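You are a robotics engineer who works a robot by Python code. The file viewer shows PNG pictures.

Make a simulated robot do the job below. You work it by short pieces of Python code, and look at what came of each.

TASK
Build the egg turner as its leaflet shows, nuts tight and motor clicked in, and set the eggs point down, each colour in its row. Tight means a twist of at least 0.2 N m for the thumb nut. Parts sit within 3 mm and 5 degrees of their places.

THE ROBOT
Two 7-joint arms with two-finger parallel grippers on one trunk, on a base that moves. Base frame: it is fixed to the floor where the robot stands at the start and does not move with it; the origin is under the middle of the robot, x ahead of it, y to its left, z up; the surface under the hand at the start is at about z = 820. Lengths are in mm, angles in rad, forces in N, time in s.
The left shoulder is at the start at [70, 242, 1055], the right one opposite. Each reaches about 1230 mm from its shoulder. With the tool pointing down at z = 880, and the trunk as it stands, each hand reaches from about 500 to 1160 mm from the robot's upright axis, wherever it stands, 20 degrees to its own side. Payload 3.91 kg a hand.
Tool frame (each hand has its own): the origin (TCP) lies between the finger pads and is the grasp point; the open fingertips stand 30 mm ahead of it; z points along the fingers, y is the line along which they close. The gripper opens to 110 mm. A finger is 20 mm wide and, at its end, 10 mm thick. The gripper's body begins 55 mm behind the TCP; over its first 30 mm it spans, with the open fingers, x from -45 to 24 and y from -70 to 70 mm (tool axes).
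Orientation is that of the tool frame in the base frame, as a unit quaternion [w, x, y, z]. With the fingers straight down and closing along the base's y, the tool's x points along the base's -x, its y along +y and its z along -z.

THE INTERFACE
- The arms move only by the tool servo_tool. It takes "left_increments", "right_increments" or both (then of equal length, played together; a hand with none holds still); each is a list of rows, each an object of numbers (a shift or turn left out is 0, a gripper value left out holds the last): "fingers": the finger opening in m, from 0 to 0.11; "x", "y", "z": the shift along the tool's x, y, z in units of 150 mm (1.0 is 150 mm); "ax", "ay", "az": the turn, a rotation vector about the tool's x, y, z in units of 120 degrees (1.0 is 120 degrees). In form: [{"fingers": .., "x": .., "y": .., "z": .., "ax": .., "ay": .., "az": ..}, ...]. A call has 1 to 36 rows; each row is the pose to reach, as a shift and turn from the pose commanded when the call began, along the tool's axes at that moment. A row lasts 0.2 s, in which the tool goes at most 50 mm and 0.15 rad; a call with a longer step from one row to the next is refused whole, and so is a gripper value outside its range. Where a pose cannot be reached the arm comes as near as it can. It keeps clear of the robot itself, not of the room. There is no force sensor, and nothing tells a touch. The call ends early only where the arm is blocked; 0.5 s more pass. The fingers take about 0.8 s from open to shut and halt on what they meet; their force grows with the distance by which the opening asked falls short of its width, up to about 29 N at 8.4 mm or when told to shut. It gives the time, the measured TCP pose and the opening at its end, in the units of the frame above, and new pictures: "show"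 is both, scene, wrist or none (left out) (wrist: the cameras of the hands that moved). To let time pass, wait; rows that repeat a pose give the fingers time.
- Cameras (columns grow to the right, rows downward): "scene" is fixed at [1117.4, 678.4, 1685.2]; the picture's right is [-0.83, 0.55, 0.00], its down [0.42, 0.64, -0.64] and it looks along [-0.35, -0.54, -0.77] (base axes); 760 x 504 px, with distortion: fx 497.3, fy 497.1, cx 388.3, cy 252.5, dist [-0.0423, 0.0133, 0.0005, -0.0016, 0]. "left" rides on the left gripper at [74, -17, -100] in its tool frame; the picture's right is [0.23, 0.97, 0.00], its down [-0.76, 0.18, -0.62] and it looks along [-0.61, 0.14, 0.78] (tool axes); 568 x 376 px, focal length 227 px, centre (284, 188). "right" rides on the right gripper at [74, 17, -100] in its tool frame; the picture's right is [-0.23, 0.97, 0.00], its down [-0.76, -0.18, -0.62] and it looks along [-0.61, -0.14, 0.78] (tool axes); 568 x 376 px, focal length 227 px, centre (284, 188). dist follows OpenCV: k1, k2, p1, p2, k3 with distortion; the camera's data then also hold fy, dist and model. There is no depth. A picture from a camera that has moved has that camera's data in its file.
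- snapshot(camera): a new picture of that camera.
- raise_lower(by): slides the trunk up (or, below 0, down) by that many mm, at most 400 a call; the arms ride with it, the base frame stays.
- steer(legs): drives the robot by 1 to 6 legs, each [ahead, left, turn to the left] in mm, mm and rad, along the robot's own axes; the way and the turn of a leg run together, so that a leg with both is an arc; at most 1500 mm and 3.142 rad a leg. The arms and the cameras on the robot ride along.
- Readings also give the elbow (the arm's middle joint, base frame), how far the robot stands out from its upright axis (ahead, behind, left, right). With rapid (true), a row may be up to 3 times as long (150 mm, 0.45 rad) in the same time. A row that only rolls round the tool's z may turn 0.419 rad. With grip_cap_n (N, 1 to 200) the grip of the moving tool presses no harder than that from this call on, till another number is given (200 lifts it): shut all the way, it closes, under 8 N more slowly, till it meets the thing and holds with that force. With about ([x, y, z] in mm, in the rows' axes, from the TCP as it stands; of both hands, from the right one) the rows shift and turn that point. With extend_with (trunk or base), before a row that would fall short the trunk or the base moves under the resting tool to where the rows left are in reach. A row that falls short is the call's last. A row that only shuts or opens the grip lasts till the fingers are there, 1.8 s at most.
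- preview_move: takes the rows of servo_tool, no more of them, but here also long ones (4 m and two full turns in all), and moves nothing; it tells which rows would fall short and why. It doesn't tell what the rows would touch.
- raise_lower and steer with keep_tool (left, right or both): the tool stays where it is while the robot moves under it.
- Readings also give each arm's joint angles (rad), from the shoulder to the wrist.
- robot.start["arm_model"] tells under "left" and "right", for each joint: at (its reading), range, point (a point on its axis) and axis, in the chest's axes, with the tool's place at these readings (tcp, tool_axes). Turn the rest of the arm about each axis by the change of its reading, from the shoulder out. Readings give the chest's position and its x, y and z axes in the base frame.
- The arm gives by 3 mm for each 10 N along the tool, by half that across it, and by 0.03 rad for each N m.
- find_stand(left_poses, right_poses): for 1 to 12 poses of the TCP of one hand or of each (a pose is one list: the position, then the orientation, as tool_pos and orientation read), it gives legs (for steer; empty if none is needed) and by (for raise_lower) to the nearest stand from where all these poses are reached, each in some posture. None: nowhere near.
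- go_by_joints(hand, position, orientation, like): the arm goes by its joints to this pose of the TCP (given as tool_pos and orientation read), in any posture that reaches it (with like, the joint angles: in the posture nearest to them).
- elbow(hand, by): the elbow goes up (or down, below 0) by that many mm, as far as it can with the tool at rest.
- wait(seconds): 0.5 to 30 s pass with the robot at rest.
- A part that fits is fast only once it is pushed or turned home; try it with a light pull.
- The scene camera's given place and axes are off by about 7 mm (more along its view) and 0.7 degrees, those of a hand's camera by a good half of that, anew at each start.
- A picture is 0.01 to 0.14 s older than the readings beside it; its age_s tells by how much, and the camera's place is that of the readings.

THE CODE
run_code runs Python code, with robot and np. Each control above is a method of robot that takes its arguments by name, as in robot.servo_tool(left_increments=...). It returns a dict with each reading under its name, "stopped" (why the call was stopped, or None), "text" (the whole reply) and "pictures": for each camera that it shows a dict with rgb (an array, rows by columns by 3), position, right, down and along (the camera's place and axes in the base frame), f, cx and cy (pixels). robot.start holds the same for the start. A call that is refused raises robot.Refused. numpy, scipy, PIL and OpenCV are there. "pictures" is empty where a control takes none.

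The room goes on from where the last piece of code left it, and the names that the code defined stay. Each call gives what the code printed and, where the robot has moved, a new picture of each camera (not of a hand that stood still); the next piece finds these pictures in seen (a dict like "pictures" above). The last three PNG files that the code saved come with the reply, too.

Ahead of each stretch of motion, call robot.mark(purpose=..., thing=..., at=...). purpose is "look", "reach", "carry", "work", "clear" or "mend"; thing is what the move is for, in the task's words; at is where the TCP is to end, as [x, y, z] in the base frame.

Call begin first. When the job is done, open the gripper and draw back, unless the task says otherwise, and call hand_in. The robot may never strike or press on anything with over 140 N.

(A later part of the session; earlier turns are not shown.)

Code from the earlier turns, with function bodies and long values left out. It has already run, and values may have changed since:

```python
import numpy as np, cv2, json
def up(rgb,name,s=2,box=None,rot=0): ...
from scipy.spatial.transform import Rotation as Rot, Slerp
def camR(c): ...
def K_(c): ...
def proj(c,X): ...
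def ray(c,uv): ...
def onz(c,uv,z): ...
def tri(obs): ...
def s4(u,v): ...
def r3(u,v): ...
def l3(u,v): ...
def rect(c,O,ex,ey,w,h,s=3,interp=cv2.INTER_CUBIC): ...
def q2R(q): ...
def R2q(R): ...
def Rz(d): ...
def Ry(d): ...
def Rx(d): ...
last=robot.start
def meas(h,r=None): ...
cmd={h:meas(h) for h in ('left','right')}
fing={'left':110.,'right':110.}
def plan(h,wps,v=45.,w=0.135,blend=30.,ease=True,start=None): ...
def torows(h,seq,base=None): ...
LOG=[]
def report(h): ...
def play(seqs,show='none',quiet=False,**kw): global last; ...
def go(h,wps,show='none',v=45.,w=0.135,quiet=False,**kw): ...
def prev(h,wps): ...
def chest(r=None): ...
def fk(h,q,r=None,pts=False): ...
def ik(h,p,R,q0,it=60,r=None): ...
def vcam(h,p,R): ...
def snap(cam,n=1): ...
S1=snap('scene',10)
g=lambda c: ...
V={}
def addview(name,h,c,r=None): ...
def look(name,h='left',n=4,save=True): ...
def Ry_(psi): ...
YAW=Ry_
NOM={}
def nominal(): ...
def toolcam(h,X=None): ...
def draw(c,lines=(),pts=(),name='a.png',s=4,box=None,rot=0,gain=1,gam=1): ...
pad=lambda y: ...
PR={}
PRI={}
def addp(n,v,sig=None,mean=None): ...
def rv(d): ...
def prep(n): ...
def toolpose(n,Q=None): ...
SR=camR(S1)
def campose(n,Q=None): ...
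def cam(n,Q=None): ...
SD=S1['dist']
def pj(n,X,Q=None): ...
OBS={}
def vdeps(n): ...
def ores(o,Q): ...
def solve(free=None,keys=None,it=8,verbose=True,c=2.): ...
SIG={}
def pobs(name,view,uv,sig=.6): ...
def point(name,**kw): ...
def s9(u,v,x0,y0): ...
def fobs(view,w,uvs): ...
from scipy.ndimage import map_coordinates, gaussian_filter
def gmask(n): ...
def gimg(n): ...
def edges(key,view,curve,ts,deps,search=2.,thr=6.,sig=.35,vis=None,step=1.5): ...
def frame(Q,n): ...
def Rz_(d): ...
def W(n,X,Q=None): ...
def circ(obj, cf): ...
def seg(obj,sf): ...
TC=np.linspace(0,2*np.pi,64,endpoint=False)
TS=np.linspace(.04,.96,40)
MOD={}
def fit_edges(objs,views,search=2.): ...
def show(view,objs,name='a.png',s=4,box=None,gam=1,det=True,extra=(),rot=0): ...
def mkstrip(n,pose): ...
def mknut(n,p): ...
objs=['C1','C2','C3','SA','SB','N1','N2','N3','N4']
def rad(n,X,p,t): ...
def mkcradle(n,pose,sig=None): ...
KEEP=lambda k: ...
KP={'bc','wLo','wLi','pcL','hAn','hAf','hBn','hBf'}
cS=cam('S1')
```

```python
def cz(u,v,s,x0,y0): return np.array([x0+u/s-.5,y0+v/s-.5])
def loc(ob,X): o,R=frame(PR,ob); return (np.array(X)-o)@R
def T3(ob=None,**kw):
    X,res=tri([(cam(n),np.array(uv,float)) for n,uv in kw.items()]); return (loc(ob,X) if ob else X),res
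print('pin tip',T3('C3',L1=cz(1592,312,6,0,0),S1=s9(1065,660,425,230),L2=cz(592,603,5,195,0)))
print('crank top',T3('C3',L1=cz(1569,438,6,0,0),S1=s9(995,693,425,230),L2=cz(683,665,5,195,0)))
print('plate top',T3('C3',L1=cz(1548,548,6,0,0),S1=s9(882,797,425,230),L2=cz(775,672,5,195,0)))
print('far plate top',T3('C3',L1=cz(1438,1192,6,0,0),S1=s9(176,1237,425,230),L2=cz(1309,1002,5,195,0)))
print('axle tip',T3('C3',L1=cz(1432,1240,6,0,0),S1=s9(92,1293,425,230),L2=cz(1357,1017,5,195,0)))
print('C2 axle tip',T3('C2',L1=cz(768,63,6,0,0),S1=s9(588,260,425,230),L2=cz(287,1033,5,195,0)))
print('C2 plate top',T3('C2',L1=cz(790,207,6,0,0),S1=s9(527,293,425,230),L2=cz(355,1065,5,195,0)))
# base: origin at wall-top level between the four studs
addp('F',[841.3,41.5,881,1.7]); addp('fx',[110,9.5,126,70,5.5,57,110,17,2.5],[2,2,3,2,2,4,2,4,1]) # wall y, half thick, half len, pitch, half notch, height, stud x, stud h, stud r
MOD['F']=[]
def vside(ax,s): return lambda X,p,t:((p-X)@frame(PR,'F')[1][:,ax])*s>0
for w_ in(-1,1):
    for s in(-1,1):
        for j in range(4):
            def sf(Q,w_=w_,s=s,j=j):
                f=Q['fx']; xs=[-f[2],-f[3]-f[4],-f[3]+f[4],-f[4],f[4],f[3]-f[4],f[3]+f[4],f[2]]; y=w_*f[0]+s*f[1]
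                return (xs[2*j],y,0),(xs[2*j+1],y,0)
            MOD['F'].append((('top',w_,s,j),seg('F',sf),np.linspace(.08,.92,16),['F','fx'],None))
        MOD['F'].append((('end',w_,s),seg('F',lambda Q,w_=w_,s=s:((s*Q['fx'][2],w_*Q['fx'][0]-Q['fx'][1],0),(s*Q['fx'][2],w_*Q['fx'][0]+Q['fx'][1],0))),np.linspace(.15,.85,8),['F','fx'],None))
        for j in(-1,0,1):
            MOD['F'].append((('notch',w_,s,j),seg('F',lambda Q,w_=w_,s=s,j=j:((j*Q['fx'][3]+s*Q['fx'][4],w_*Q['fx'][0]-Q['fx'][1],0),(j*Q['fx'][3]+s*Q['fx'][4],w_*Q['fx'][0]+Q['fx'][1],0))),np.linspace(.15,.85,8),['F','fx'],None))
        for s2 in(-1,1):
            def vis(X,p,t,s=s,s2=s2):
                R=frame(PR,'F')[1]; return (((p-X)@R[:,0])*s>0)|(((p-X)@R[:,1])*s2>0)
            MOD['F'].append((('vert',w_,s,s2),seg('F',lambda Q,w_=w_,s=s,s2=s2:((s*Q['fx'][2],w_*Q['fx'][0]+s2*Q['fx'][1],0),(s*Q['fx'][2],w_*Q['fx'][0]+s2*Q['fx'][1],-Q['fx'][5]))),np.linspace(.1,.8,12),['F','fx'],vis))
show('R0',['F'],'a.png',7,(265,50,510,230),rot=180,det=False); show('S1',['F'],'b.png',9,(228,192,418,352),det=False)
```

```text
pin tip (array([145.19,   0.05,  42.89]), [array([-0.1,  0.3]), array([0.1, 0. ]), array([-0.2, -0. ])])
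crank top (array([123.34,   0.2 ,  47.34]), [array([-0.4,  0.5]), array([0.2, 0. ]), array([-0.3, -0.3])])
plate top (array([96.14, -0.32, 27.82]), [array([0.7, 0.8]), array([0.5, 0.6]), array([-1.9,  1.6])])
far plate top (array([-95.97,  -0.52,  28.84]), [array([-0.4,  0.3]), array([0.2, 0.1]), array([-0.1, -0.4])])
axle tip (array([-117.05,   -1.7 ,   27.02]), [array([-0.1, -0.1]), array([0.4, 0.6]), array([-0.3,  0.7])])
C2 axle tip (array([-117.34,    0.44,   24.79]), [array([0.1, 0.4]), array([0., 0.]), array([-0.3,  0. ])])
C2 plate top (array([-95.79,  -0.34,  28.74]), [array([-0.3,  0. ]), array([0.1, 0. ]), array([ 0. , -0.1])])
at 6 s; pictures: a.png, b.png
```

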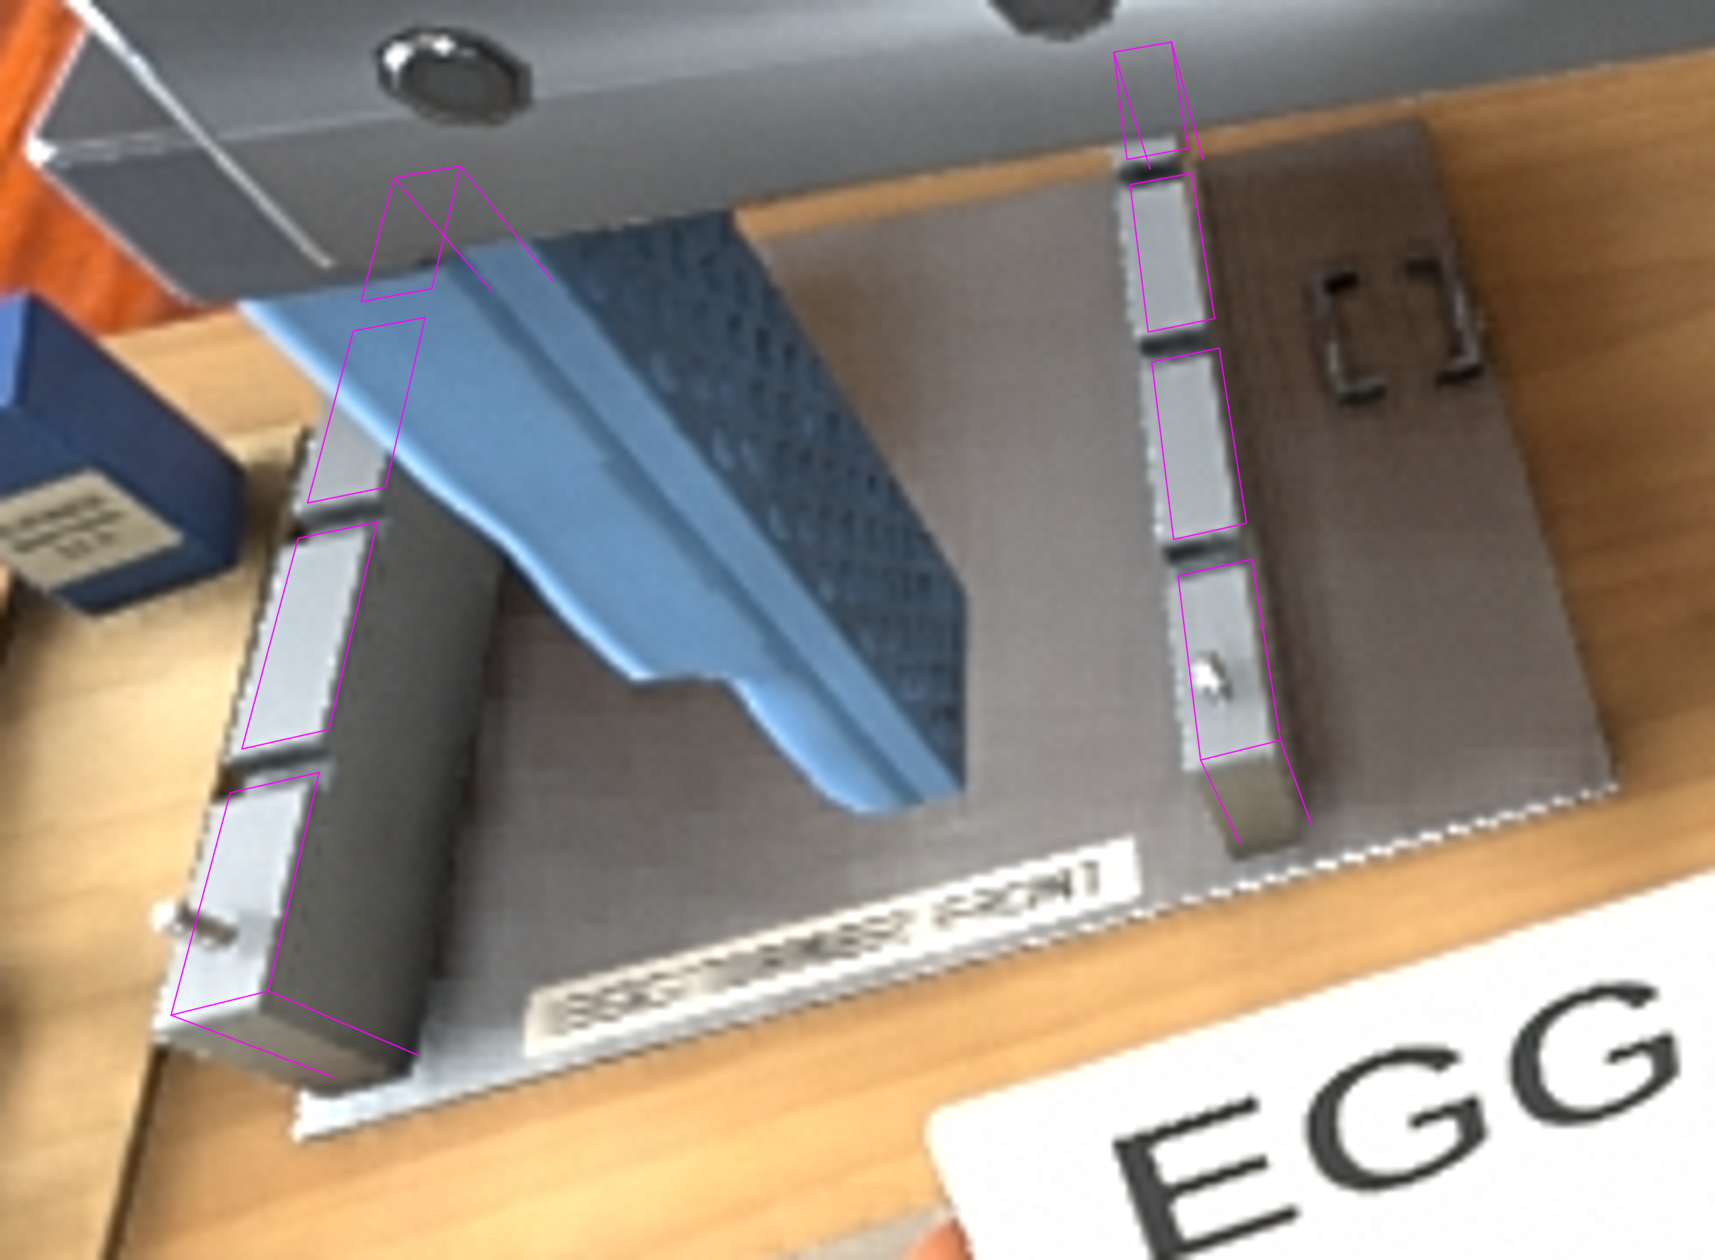

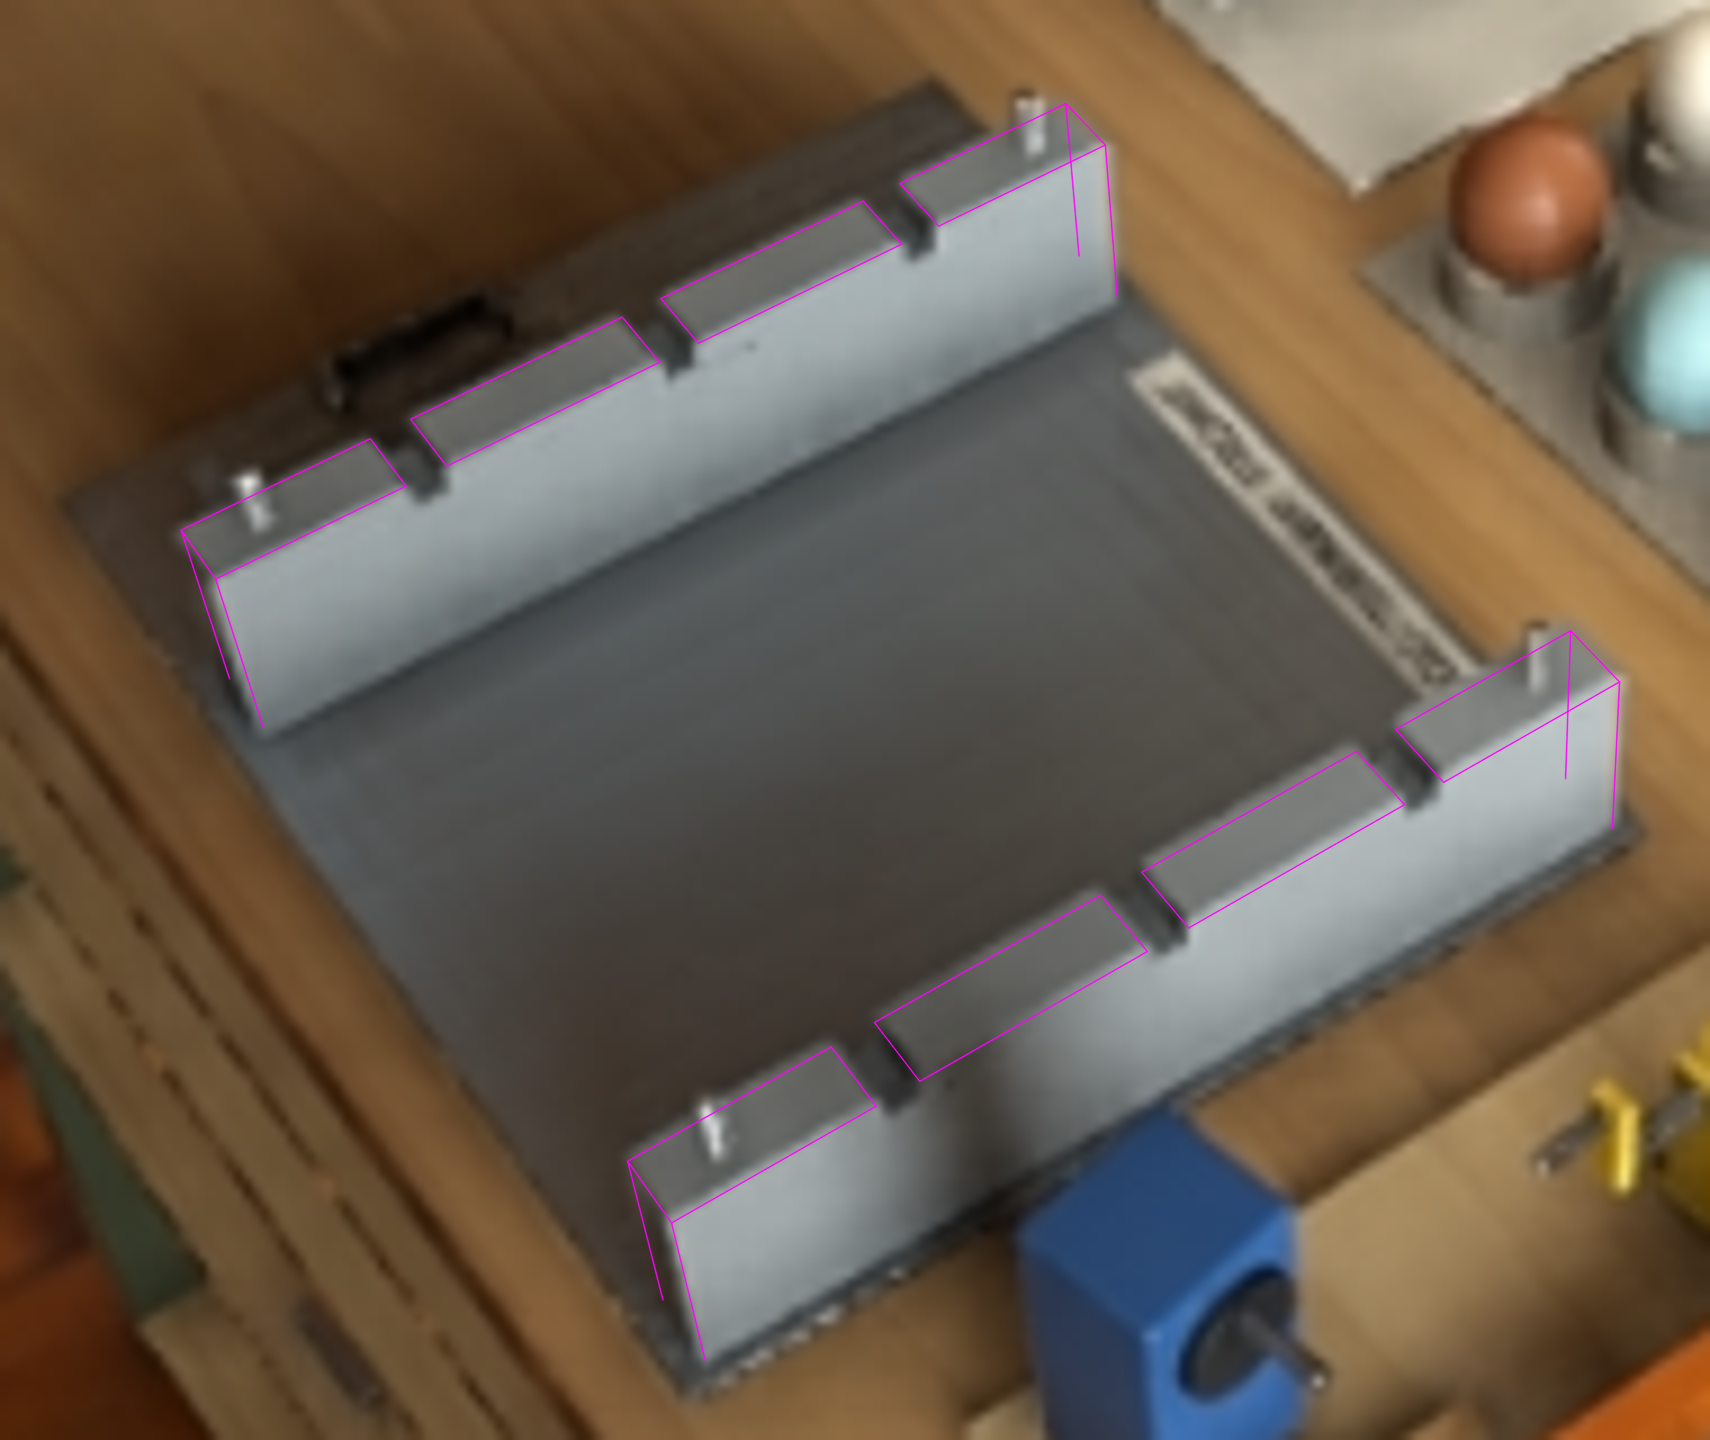

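```python
def off(h='left'):
    return meas(h)[0]-cmd[h][0]
c1=PR['C1'].copy()
r=go('left',[((c1[0]-.5,c1[1],905),YAW(c1[3]),64)])
look('L3',save=False)
fit_edges(['C1','N1','SB','SA','C3'],['L3'],3); solve(free=['dL3'],keys=KEEP,verbose=False)
fit_edges(['F'],['S1','L0','L1'],2); solve(free=['F','fx'],keys=KEEP,verbose=False)
for srch in(1.5,1.5):
    fit_edges(objs+['F'],['L0','L1','L2','L3','S1'],srch); solve(keys=KEEP,verbose=False,it=4)
solve(keys=KEEP,it=1)
show('L3',objs,'a.png',3.2,(0,0,568,260))
```

```text
left pos [492.9 359.1 905.6] err [-0.9   0.24  0.6 ] rot err deg [-0.01  0.16  0.05] w 64.0 q [-0.44  1.95  0.42  2.43  1.76 -1.28 -0.52] t 7.5
Xleft [-1.46  4.18  0.92 -0.11 -0.04 -0.1 ] +- [0.28 0.34 0.39 0.08 0.08 0.16]
Xscene [-3.05  0.04  8.32 -0.47  0.36 -0.57] +- [2.23 2.24 2.1  0.1  0.07 0.17]
dL0 [ 0.39  0.03 -0.41 -0.02 -0.01  0.05] +- [0.29 0.3  0.29 0.08 0.08 0.06]
dL2 [ 0.06  0.34 -0.02  0.05 -0.06  0.02] +- [0.25 0.27 0.25 0.08 0.08 0.06]
hBn [560.73 451.93 830.02] +- [0.66 0.54 1.81]
hBf [781.31 465.36 830.39] +- [1.24 0.95 1.36]
hAn [653.75 315.36 828.78] +- [0.96 0.93 1.7 ]
hAf [874.36 330.5  831.5 ] +- [1.5  1.29 1.42]
bc [478.49 183.35 822.75] +- [1.13 2.03 2.43]
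dL1 [-0.55 -0.48  0.24 -0.12  0.04  0.02] +- [0.29 0.3  0.29 0.08 0.08 0.06]
wLo [710.15 154.06 878.4 ] +- [1.3  1.49 1.71]
wLi [712.29 134.42 880.32] +- [1.34 1.56 1.7 ]
pcL [704.21 158.5  817.38] +- [1.31 1.55 2.06]
cr [63.97 24.33 20.03  7.27] +- [0.18 0.07 0.06 0.1 ]
C1 [494.26 358.69 846.94 -86.3 ] +- [0.3  0.38 0.84 0.17]
C3 [693.81 382.55 846.9  178.67] +- [0.65 0.59 0.86 0.17]
C2 [663.46 244.54 847.08   6.69] +- [0.71 0.73 0.88 0.19]
st [124.71   8.81 110.     3.61] +- [0.37 0.05 0.32 0.05]
sth [7.53] +- [0.26]
SA [764.35 322.13 830.32   3.49] +- [0.87 0.83 0.92 0.17]
SB [670.95 458.45 830.33   3.49] +- [0.64 0.54 0.92 0.17]
nu [13.01  2.87  9.76] +- [0.08 0.1  0.24]
N1 [596.89 312.33 836.32   0.  ] +- [0.49 0.51 0.93 0.  ]
N2 [854.79 473.84 836.53  -0.  ] +- [1.12 1.02 0.94 0.  ]
N3 [838.   417.69 836.71   0.  ] +- [1.06 0.96 0.93 0.  ]
N4 [876.64 379.7  836.5   -0.  ] +- [1.16 1.09 0.95 0.  ]
F [842.31  39.8  881.23   2.03] +- [1.46 1.49 0.85 0.18]
fx [109.58   9.96 127.43  69.9    5.56  56.97 110.    17.     2.5 ] +- [0.37 0.08 0.39 0.29 0.17 4.   2.   4.   1.  ]
dL3 [ 0.11  0.1   0.17 -0.01 -0.03 -0.03] +- [0.27 0.29 0.35 0.08 0.08 0.06]
at 7 s; pictures: scene, left, a.png
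```

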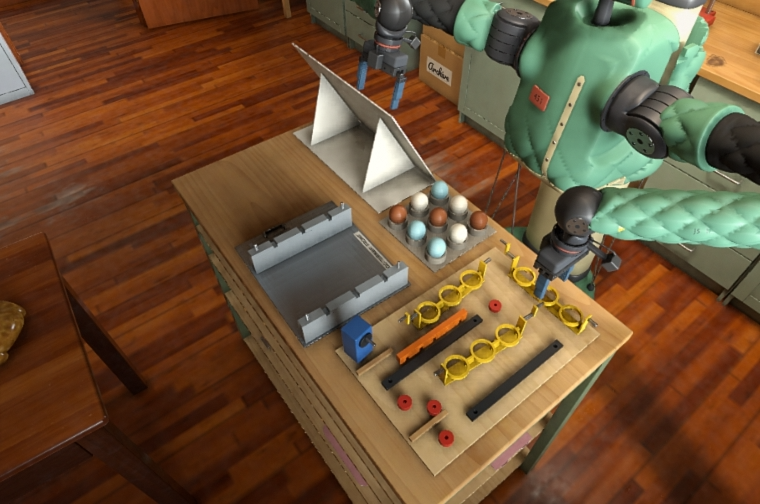

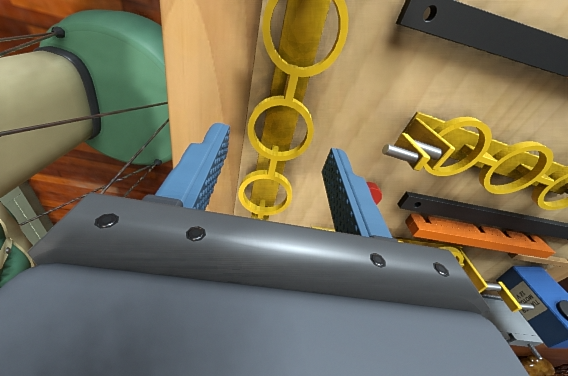

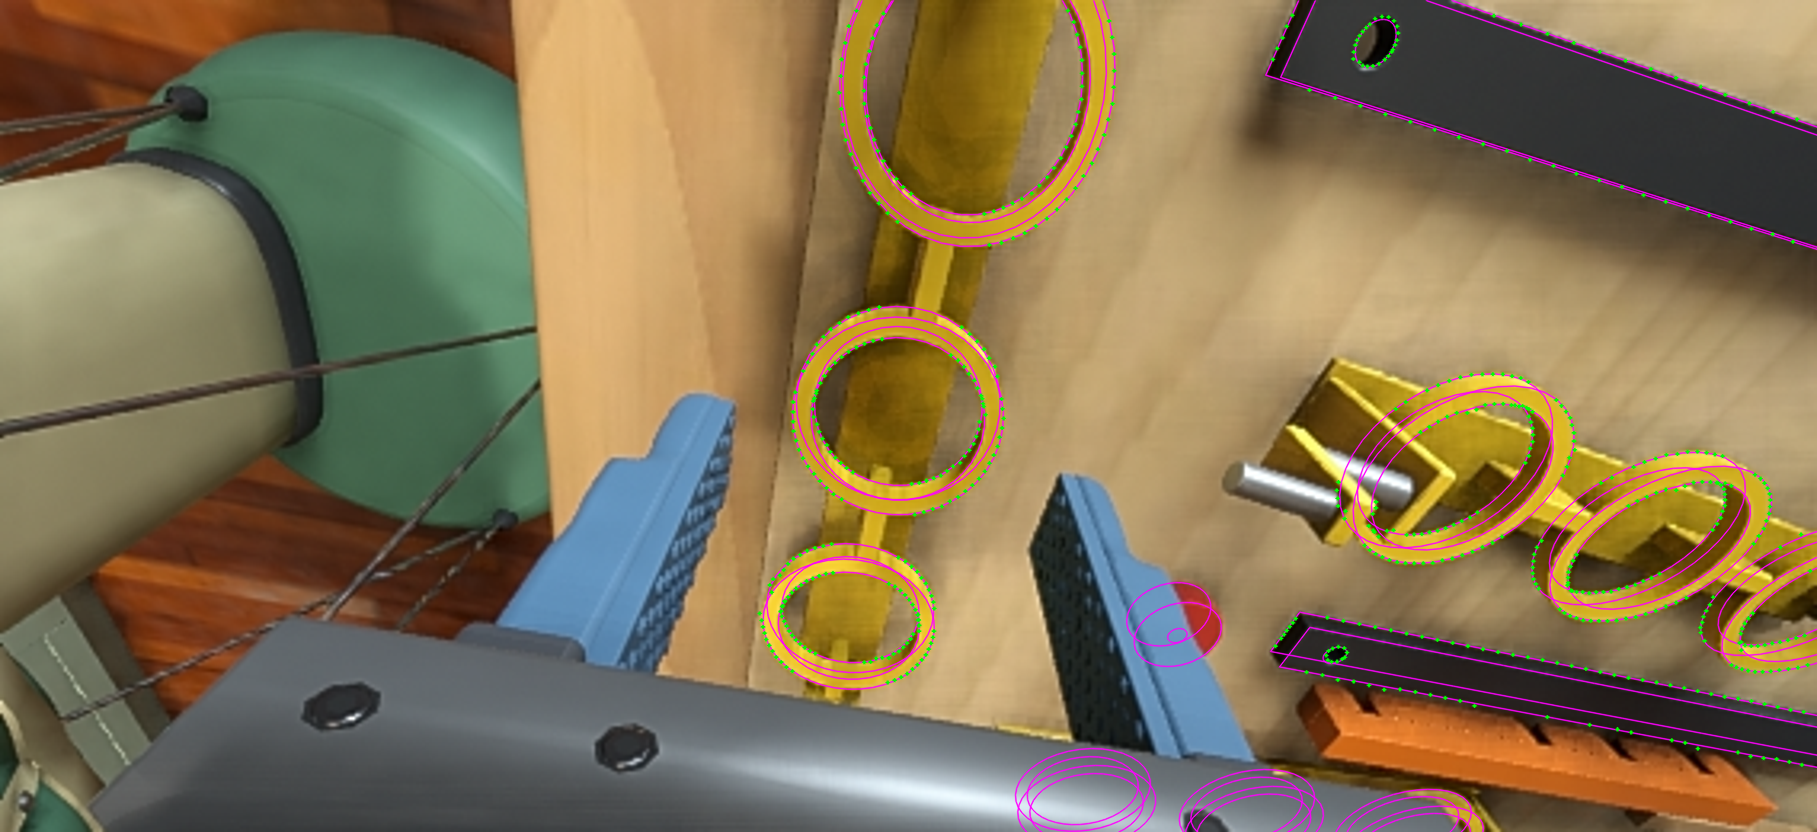

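```python
def foff(n):
    p,R=toolpose(n); pc,Rc=V[n]['cmd']; return p-pc,np.degrees(Rot.from_matrix(R@Rc.T).as_rotvec())
print(foff('L3'),foff('L2'))
def grip(h='left',w=0,**kw):
    return play({h:[(cmd[h][0],cmd[h][1],w)]},**kw)
c1=PR['C1'].copy(); o=foff('L3')[0]
seq=plan('left',[((c1[0]-o[0],c1[1]-o[1],862-o[2]),YAW(c1[3]),60,22)])
play({'left':seq},quiet=True); grip('left',0)
look('L4')
```

```text
(array([-0.34, -0.08, -0.01]), array([-0.04,  0.1 , -0.02])) (array([ 1.16, -0.06,  2.2 ]), array([ 0.08, -0.06,  0.19]))
left pos [493.6 358.5 861.9] err [-1.   -0.27 -0.11] rot err deg [-0.09  0.24 -0.05] w 47.9 q [-0.54  1.96  0.4   2.43  1.67 -1.22 -0.49] t 9.5
at 10 s; pictures: scene, left, L4.png
```

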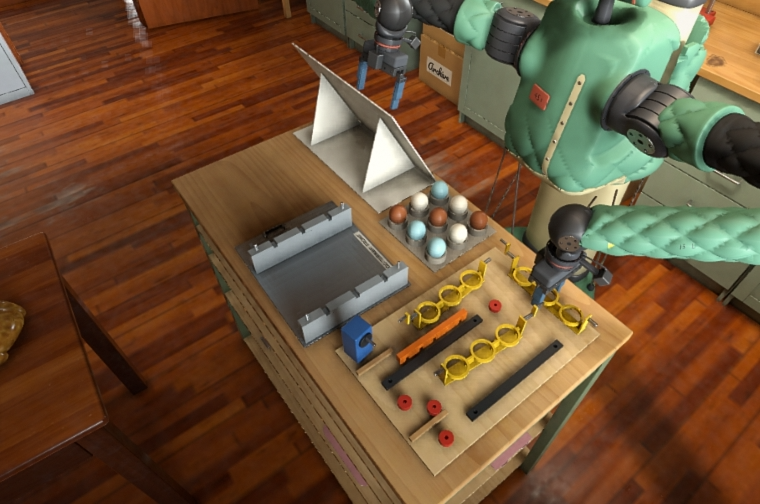

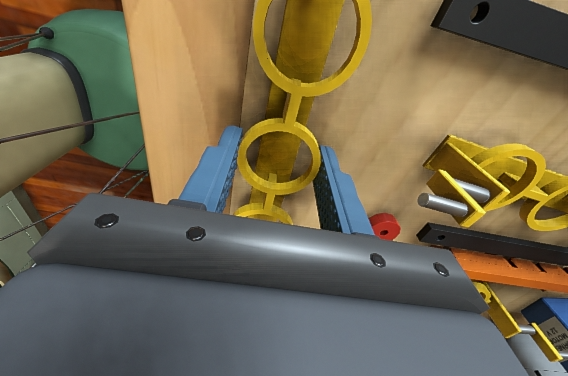

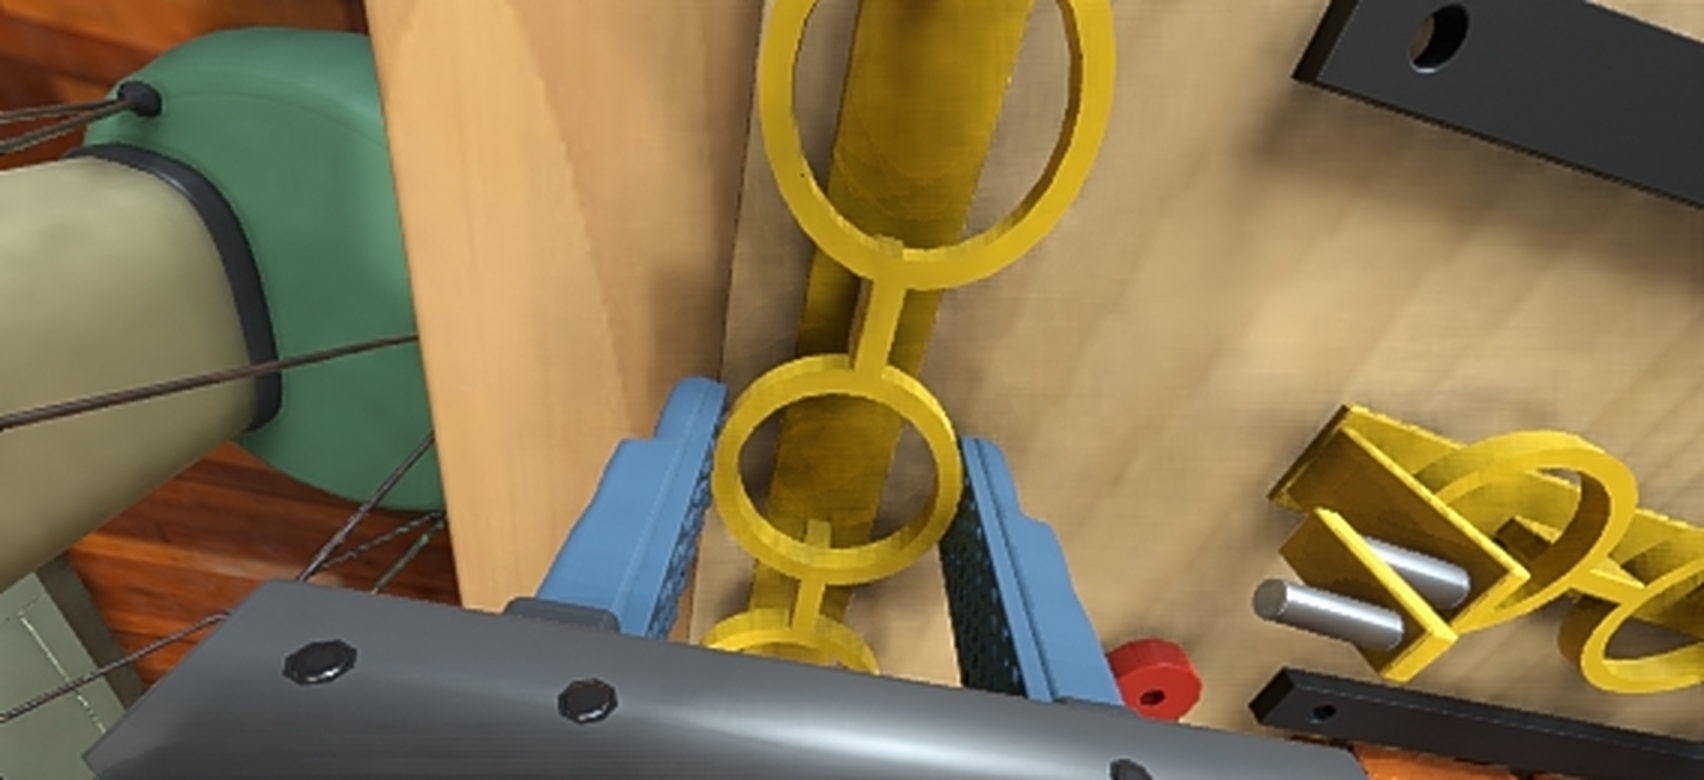

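```python
fit_edges(['C3','SB','SA','N1'],['L4'],2); solve(free=['dL4'],keys=KEEP,verbose=False)
robot.mark(purpose='carry',thing='first cradle',at=[912,42,865])
p=cmd['left'][0]
r=go('left',[((p[0],p[1],915),None,0,30),((p[0]+25,p[1]-18,975),None,0),((835,105,1000),YAW(-88),0)])
look('L5',save=False); look('S5','scene')
fit_edges(['F'],['L5'],3)
show('L5',['F'],'a.png',3.2,(0,0,568,260))
```

```text
left pos [ 818.5  119.3 1000.8] err [-16.5  14.3   0.8] rot err deg [ 0.08 -0.08  0.11] w 47.9 q [-1.14  2.55  1.23  1.65  1.91 -1.46 -0.56] t 13.5
at 14 s; pictures: scene, left, a.png
```

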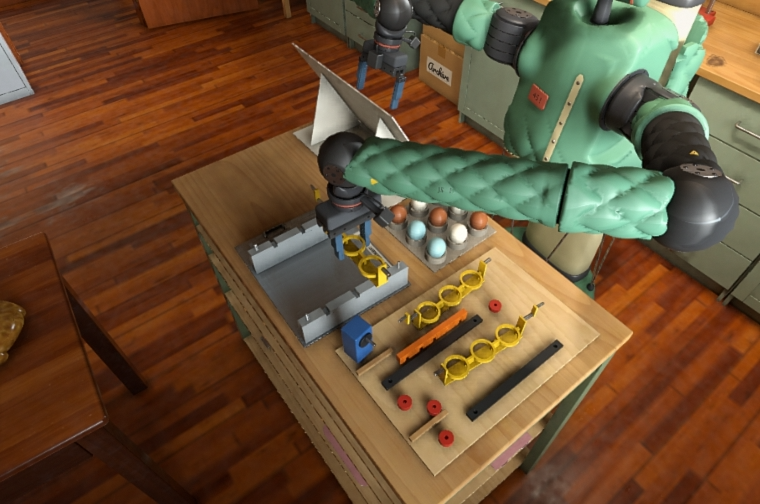

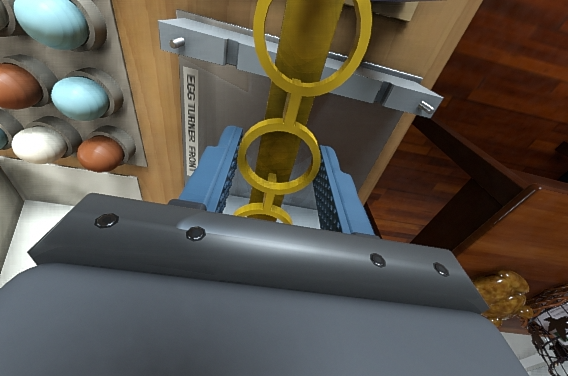

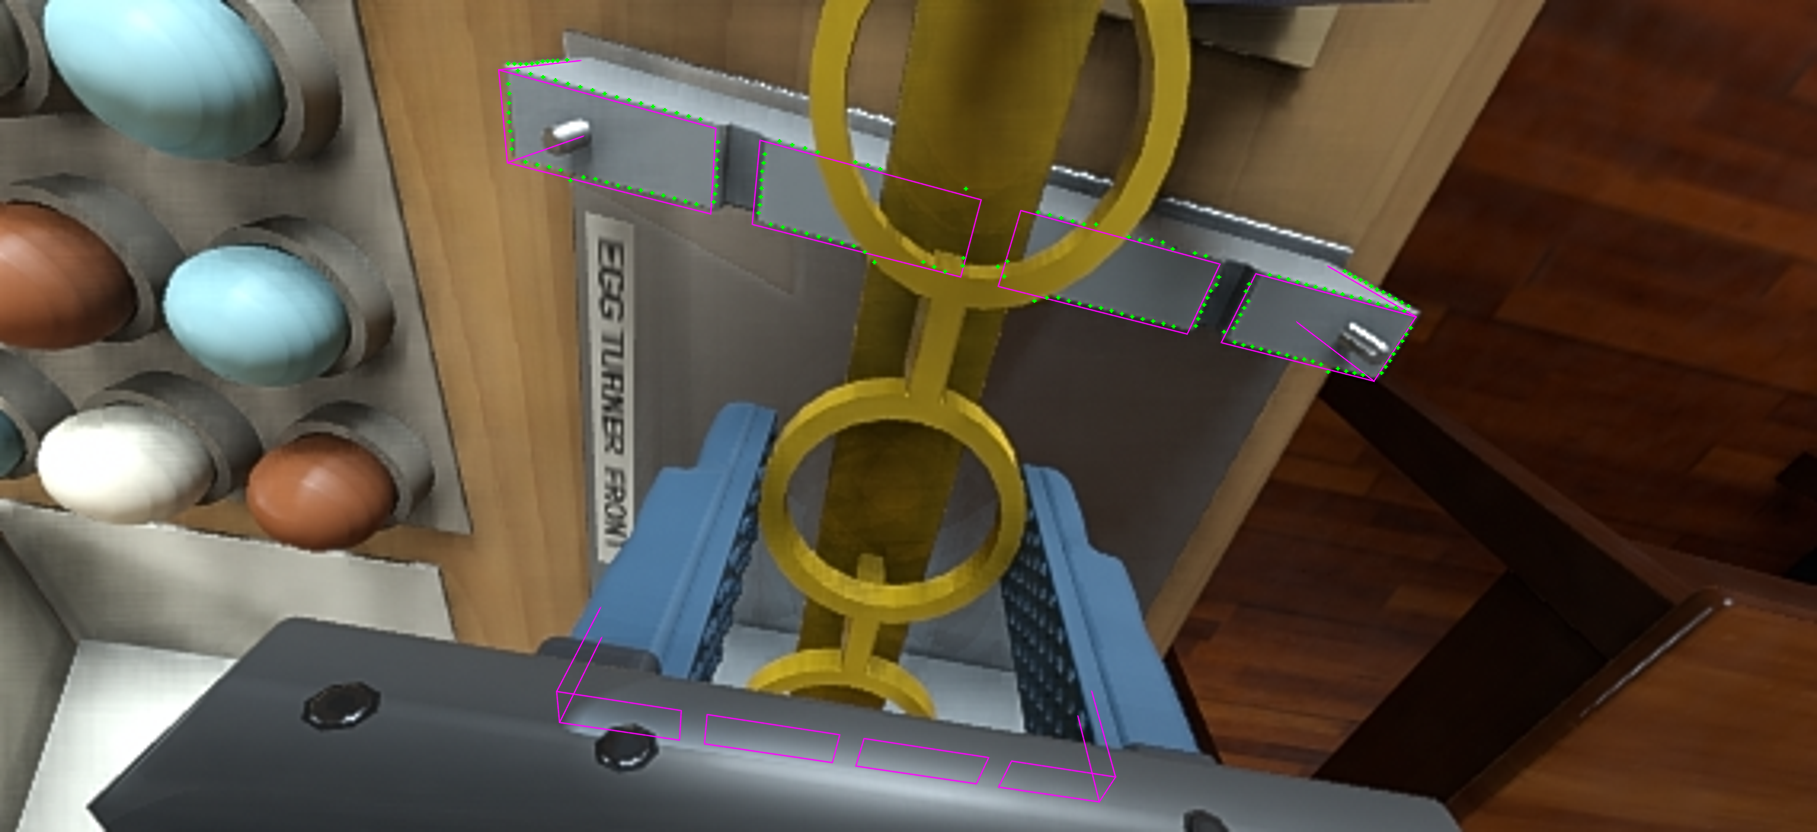

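```python
print(LOG[-1]); print(last.keys())
cmd['left']=toolpose('L5')
q=np.array(last['left_joint angles'])
r=prev('left',[((912,42,960),None),((912,42,865),None)])
def elb(h,q): return fk(h,q,None,True)[2][3][0]
p,R=cmd['left']
for q0 in ([2.0,.6,-1.9,1.65,1.9,-1.46,-.56],[1.7,.7,-1.1,1.7,-1.26,1.8,2.5],[1.7,.7,1.1,1.7,1.26,-1.8,1.],[1.2,.7,-1.1,1.7,1.26,-1.6,0.],[2,.6,1.23-np.pi,1.65,1.91,-1.46,-.56]):
    qq,e=ik('left',p,R,q0,200); print(qq,round(e,4),elb('left',qq))
```

```text
time: 13.5
left_tool_pos: [818.5, 119.3, 1000.8]
left_orientation: [0.0, 0.694, 0.72, 0.001]
left_gripper_width: 47.9
left_joint angles: [-1.141, 2.552, 1.234, 1.648, 1.911, -1.457, -0.555]
left_elbow: [502.5, 514.6, 1238.9]
left hand out of reach, approached as far as the arm can: row 14 (row 14: joint 1, 2 at its end (1 is at the shoulder); short by 19.0 mm and 0.0 rad)
right_tool_pos: [494.1, -285.9, 1012.0]
right_orientation: [0.122, -0.118, 0.985, -0.013]
right_gripper_width: 109.9
right_joint angles: [1.761, 1.251, -1.367, 2.506, -1.466, 1.67, -2.124]
right_elbow: [268.3, -746.4, 1102.7]
left joints allow a turn about the tool's z of: [2.443, -3.491]
trunk travel left (down, up): [-500.0, 440.0]
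robot x, y, heading: [0.9, -0.7, -0.002]
stands out: [877.0, 270.0, 605.0, 825.0]
chest position: [8.4, -2.3, 1055.1]
chest axes: [[1.0, 0.0, -0.0084], [0.0, 1.0, 0.0017], [0.0084, -0.0017, 1.0]]
dict_keys(['stopped', 'text', 'time', 'left_tool_pos', 'left_orientation', 'left_gripper_width', 'left_joint angles', 'left_elbow', 'left hand out of reach, approached as far as the arm can', 'right_tool_pos', 'right_orientation', 'right_gripper_width', 'right_joint angles', 'right_elbow', "left joints allow a turn about the tool's z of", 'trunk travel left (down, up)', 'robot x, y, heading', 'stands out', 'chest position', 'chest axes', 'pictures'])
left hand would fall short: row 1, 2 (row 1: joint 1, 2 at its end (1 is at the shoulder); short by 125.0 mm and 0.0 rad; another posture of the arm reaches the last pose; with extend_with the robot looks for a place from which the rows are in reach)
[ 1.98  0.58 -1.9   1.62  1.91 -1.46 -0.57] 0.0 [ 506.67  507.04 1233.58]
[ 1.6   0.6  -1.35  1.62 -1.54  1.8   2.63] 0.0001 [ 536.01  515.25 1076.83]
[ 1.38  0.53 -1.04  1.62  1.41 -2.01 -0.52] 0.0001 [547.68 485.05 984.37]
[ 1.5   0.58 -1.22  1.62  1.53 -1.88 -0.51] 0.0 [ 541.47  505.96 1037.91]
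[ 1.99  0.58 -1.91  1.62  1.91 -1.45 -0.57] 0.0 [ 506.17  506.38 1235.83]
at 14 s; pictures: scene
```

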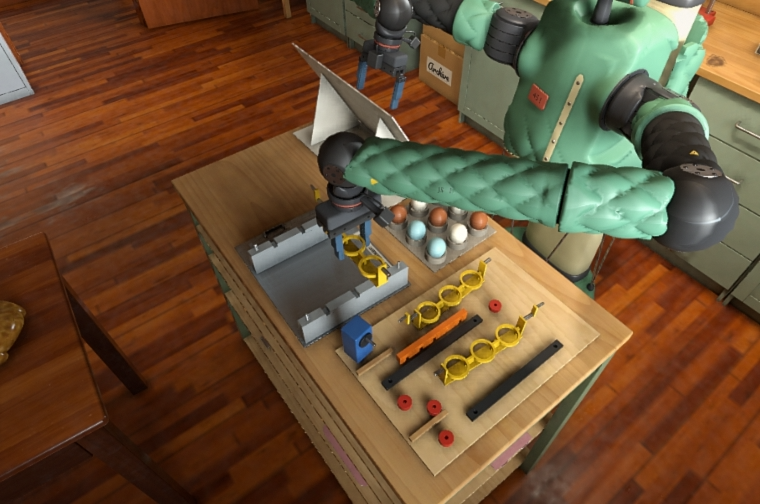

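```python
_play=play
def play(seqs,show='none',quiet=False,**kw):
    global last
    n=max(len(s) for s in seqs.values())
    seqs={h:list(s)+[s[-1]]*(n-len(s)) for h,s in seqs.items()}
    i=0
    while i<n:
        j=min(n,i+36)
        a={h+'_increments':torows(h,s[i:j]) for h,s in seqs.items()}
        r=robot.servo_tool(**a,**kw); last=r; LOG.append(r['text'])
        for h,s in seqs.items(): cmd[h]=(s[j-1][0].copy(),s[j-1][1].copy()); fing[h]=s[j-1][2]
        odd=[k for k in r if 'reach' in k or 'block' in k or 'short' in k]
        if r['stopped'] or odd:
            print('STOPPED',r['stopped']); print(r['text'])
            for h in seqs: report(h); cmd[h]=meas(h)
            raise RuntimeError('stopped')
        i=j
    if not quiet:
        for h in seqs: report(h)
    return r
def track(h,q,poses):
    for p,R in poses: q,e=ik(h,p,R,q)
    return q,e
def segdist(X,a,b):
    t=np.clip((X-a)@(b-a)/max((b-a)@(b-a),1e-9),0,1); return np.linalg.norm(X-a-t*(b-a))
qB0=np.array([1.98,.58,-1.9,1.62,1.91,-1.46,-.57])
for A in [(700,280,1040),(640,340,1040),(600,400,1040),(560,440,1040),(520,480,1040)]:
    for B in [A,(700,300,1040),(800,160,1020)]:
        A=np.array(A,float);B=np.array(B,float)
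        qa,ea=track('left',q,[(p+(A-p)*t,R) for t in np.linspace(0,1,12)])
        qb,eb=track('left',qB0,[(p+(B-p)*t,R) for t in np.linspace(0,1,12)])
        F=[fk('left',qa+(qb-qa)*t) for t in np.linspace(0,1,21)]
        print(A,B,qa,qb,'dev',round(max(segdist(f[0],A,B) for f in F)),'minz',round(min(f[0][2] for f in F)),'tilt',round(max(np.degrees(np.arccos(-f[1][2,2])) for f in F)))
```

```text
code19:34: RuntimeWarning: invalid value encountered in arccos
  print(A,B,qa,qb,'dev',round(max(segdist(f[0],A,B) for f in F)),'minz',round(min(f[0][2] for f in F)),'tilt',round(max(np.degrees(np.arccos(-f[1][2,2])) for f in F)))
Traceback (most recent call last):
  File "code19", line 34, in <module>
    print(A,B,qa,qb,'dev',round(max(segdist(f[0],A,B) for f in F)),'minz',round(min(f[0][2] for f in F)),'tilt',round(max(np.degrees(np.arccos(-f[1][2,2])) for f in F)))
                                                                                                                ~~~~~^^^^^^^^^^^^^^^^^^^^^^^^^^^^^^^^^^^^^^^^^^^^^^^^^^^
ValueError: cannot convert float NaN to integer
at 14 s; pictures: none, as the robot has not moved
```

```python
def orth(M): U,S,Vt=np.linalg.svd(M); return U@Vt
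for A in [(700,280,1040),(640,340,1040),(600,400,1040),(560,440,1040),(520,480,1040)]:
    for B in [A,(700,300,1040),(800,160,1020)]:
        A=np.array(A,float);B=np.array(B,float)
        qa,ea=track('left',q,[(p+(A-p)*t,R) for t in np.linspace(0,1,12)])
        qb,eb=track('left',qB0,[(p+(B-p)*t,R) for t in np.linspace(0,1,12)])
        F=[fk('left',qa+(qb-qa)*t) for t in np.linspace(0,1,21)]
        print(A,B,qa,qb,'dev',round(max(segdist(f[0],A,B) for f in F)),'minz',round(min(f[0][2] for f in F)),'tilt',round(max(np.degrees(np.arccos(np.clip(-f[1][2,2],-1,1))) for f in F)))
```

```text
[ 700.  280. 1040.] [ 700.  280. 1040.] [-1.09  2.18  1.31  1.93  1.87 -1.6  -0.6 ] [ 2.12  0.95 -1.93  1.93  1.9  -1.55 -0.61] dev 344 minz 948 tilt 23
[ 700.  280. 1040.] [ 700.  300. 1040.] [-1.09  2.18  1.31  1.93  1.87 -1.6  -0.6 ] [ 2.12  0.98 -1.93  1.93  1.89 -1.57 -0.64] dev 328 minz 950 tilt 22
[ 700.  280. 1040.] [ 800.  160. 1020.] [-1.09  2.18  1.31  1.93  1.87 -1.6  -0.6 ] [ 2.02  0.66 -1.9   1.68  1.91 -1.49 -0.59] dev 368 minz 886 tilt 33
[ 640.  340. 1040.] [ 640.  340. 1040.] [-1.07  2.02  1.33  2.05  1.85 -1.66 -0.62] [ 2.17  1.11 -1.94  2.05  1.88 -1.61 -0.64] dev 229 minz 972 tilt 18
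[ 640.  340. 1040.] [ 700.  300. 1040.] [-1.07  2.02  1.33  2.05  1.85 -1.66 -0.62] [ 2.12  0.98 -1.93  1.93  1.89 -1.57 -0.64] dev 237 minz 949 tilt 23
[ 640.  340. 1040.] [ 800.  160. 1020.] [-1.07  2.02  1.33  2.05  1.85 -1.66 -0.62] [ 2.02  0.66 -1.9   1.68  1.91 -1.49 -0.59] dev 263 minz 888 tilt 34
[ 600.  400. 1040.] [ 600.  400. 1040.] [-1.05  1.87  1.34  2.11  1.84 -1.71 -0.69] [ 2.22  1.25 -1.95  2.11  1.86 -1.67 -0.71] dev 149 minz 988 tilt 13
[ 600.  400. 1040.] [ 700.  300. 1040.] [-1.05  1.87  1.34  2.11  1.84 -1.71 -0.69] [ 2.12  0.98 -1.93  1.93  1.89 -1.57 -0.64] dev 157 minz 947 tilt 23
[ 600.  400. 1040.] [ 800.  160. 1020.] [-1.05  1.87  1.34  2.11  1.84 -1.71 -0.69] [ 2.02  0.66 -1.9   1.68  1.91 -1.49 -0.59] dev 192 minz 888 tilt 34
[ 560.  440. 1040.] [ 560.  440. 1040.] [-1.03  1.76  1.35  2.16  1.83 -1.77 -0.74] [ 2.26  1.37 -1.95  2.16  1.84 -1.74 -0.75] dev 89 minz 1005 tilt 8
[ 560.  440. 1040.] [ 700.  300. 1040.] [-1.03  1.76  1.35  2.16  1.83 -1.77 -0.74] [ 2.12  0.98 -1.93  1.93  1.89 -1.57 -0.64] dev 107 minz 947 tilt 24
[ 560.  440. 1040.] [ 800.  160. 1020.] [-1.03  1.76  1.35  2.16  1.83 -1.77 -0.74] [ 2.02  0.66 -1.9   1.68  1.91 -1.49 -0.59] dev 163 minz 889 tilt 35
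[ 520.  480. 1040.] [ 520.  480. 1040.] [-1.01  1.65  1.37  2.2   1.82 -1.83 -0.8 ] [ 2.3   1.49 -1.95  2.2   1.83 -1.82 -0.8 ] dev 34 minz 1025 tilt 3
[ 520.  480. 1040.] [ 700.  300. 1040.] [-1.01  1.65  1.37  2.2   1.82 -1.83 -0.8 ] [ 2.12  0.98 -1.93  1.93  1.89 -1.57 -0.64] dev 97 minz 947 tilt 24
[ 520.  480. 1040.] [ 800.  160. 1020.] [-1.01  1.65  1.37  2.2   1.82 -1.83 -0.8 ] [ 2.02  0.66 -1.9   1.68  1.91 -1.49 -0.59] dev 154 minz 892 tilt 36
at 14 s; pictures: none, as the robot has not moved
```

```python
A=np.array([565,435,1010.]);B=np.array([640,350,1060.]); Rw=YAW(-88)
qa,ea=track('left',q,[(p+(A-p)*t,R) for t in np.linspace(0,1,12)])
qb,eb=track('left',qB0,[(p+(B-p)*t,R) for t in np.linspace(0,1,12)])
F=[fk('left',qa+(qb-qa)*t) for t in np.linspace(0,1,21)]
print(qa,qb,'dev',round(max(segdist(f[0],A,B) for f in F)),'minz',round(min(f[0][2] for f in F)))
cmd['left']=meas('left')
r=prev('left',[(A,Rw)])
robot.mark(purpose='mend',thing='first cradle (arm posture that reaches the base)',at=B.tolist())
go('left',[(A,Rw,0)])
r=robot.go_by_joints(hand='left',position=B.tolist(),orientation=R2q(Rw),like=[float(x) for x in qb]); last=r; print(r['text'])
cmd['left']=(B,Rw); report('left')
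```

```text
[-1.05  1.76  1.31  2.17  1.79 -1.72 -0.74] [ 2.2   1.12 -1.93  2.03  1.9  -1.64 -0.66] dev 89 minz 966
every row is in reach
left pos [ 564.3  435.5 1005.1] err [-0.7  0.5 -4.9] rot err deg [-0.08 -0.24  0.11] w 47.9 q [-0.66  1.8   0.88  2.19  1.83 -1.62 -0.75] t 16.9
Traceback (most recent call last):
  File "code21", line 11, in <module>
    r=robot.go_by_joints(hand='left',position=B.tolist(),orientation=R2q(Rw),like=[float(x) for x in qb]); last=r; print(r['text'])
Refused: it found no way there; nothing moved
at 17 s; pictures: scene, left
```

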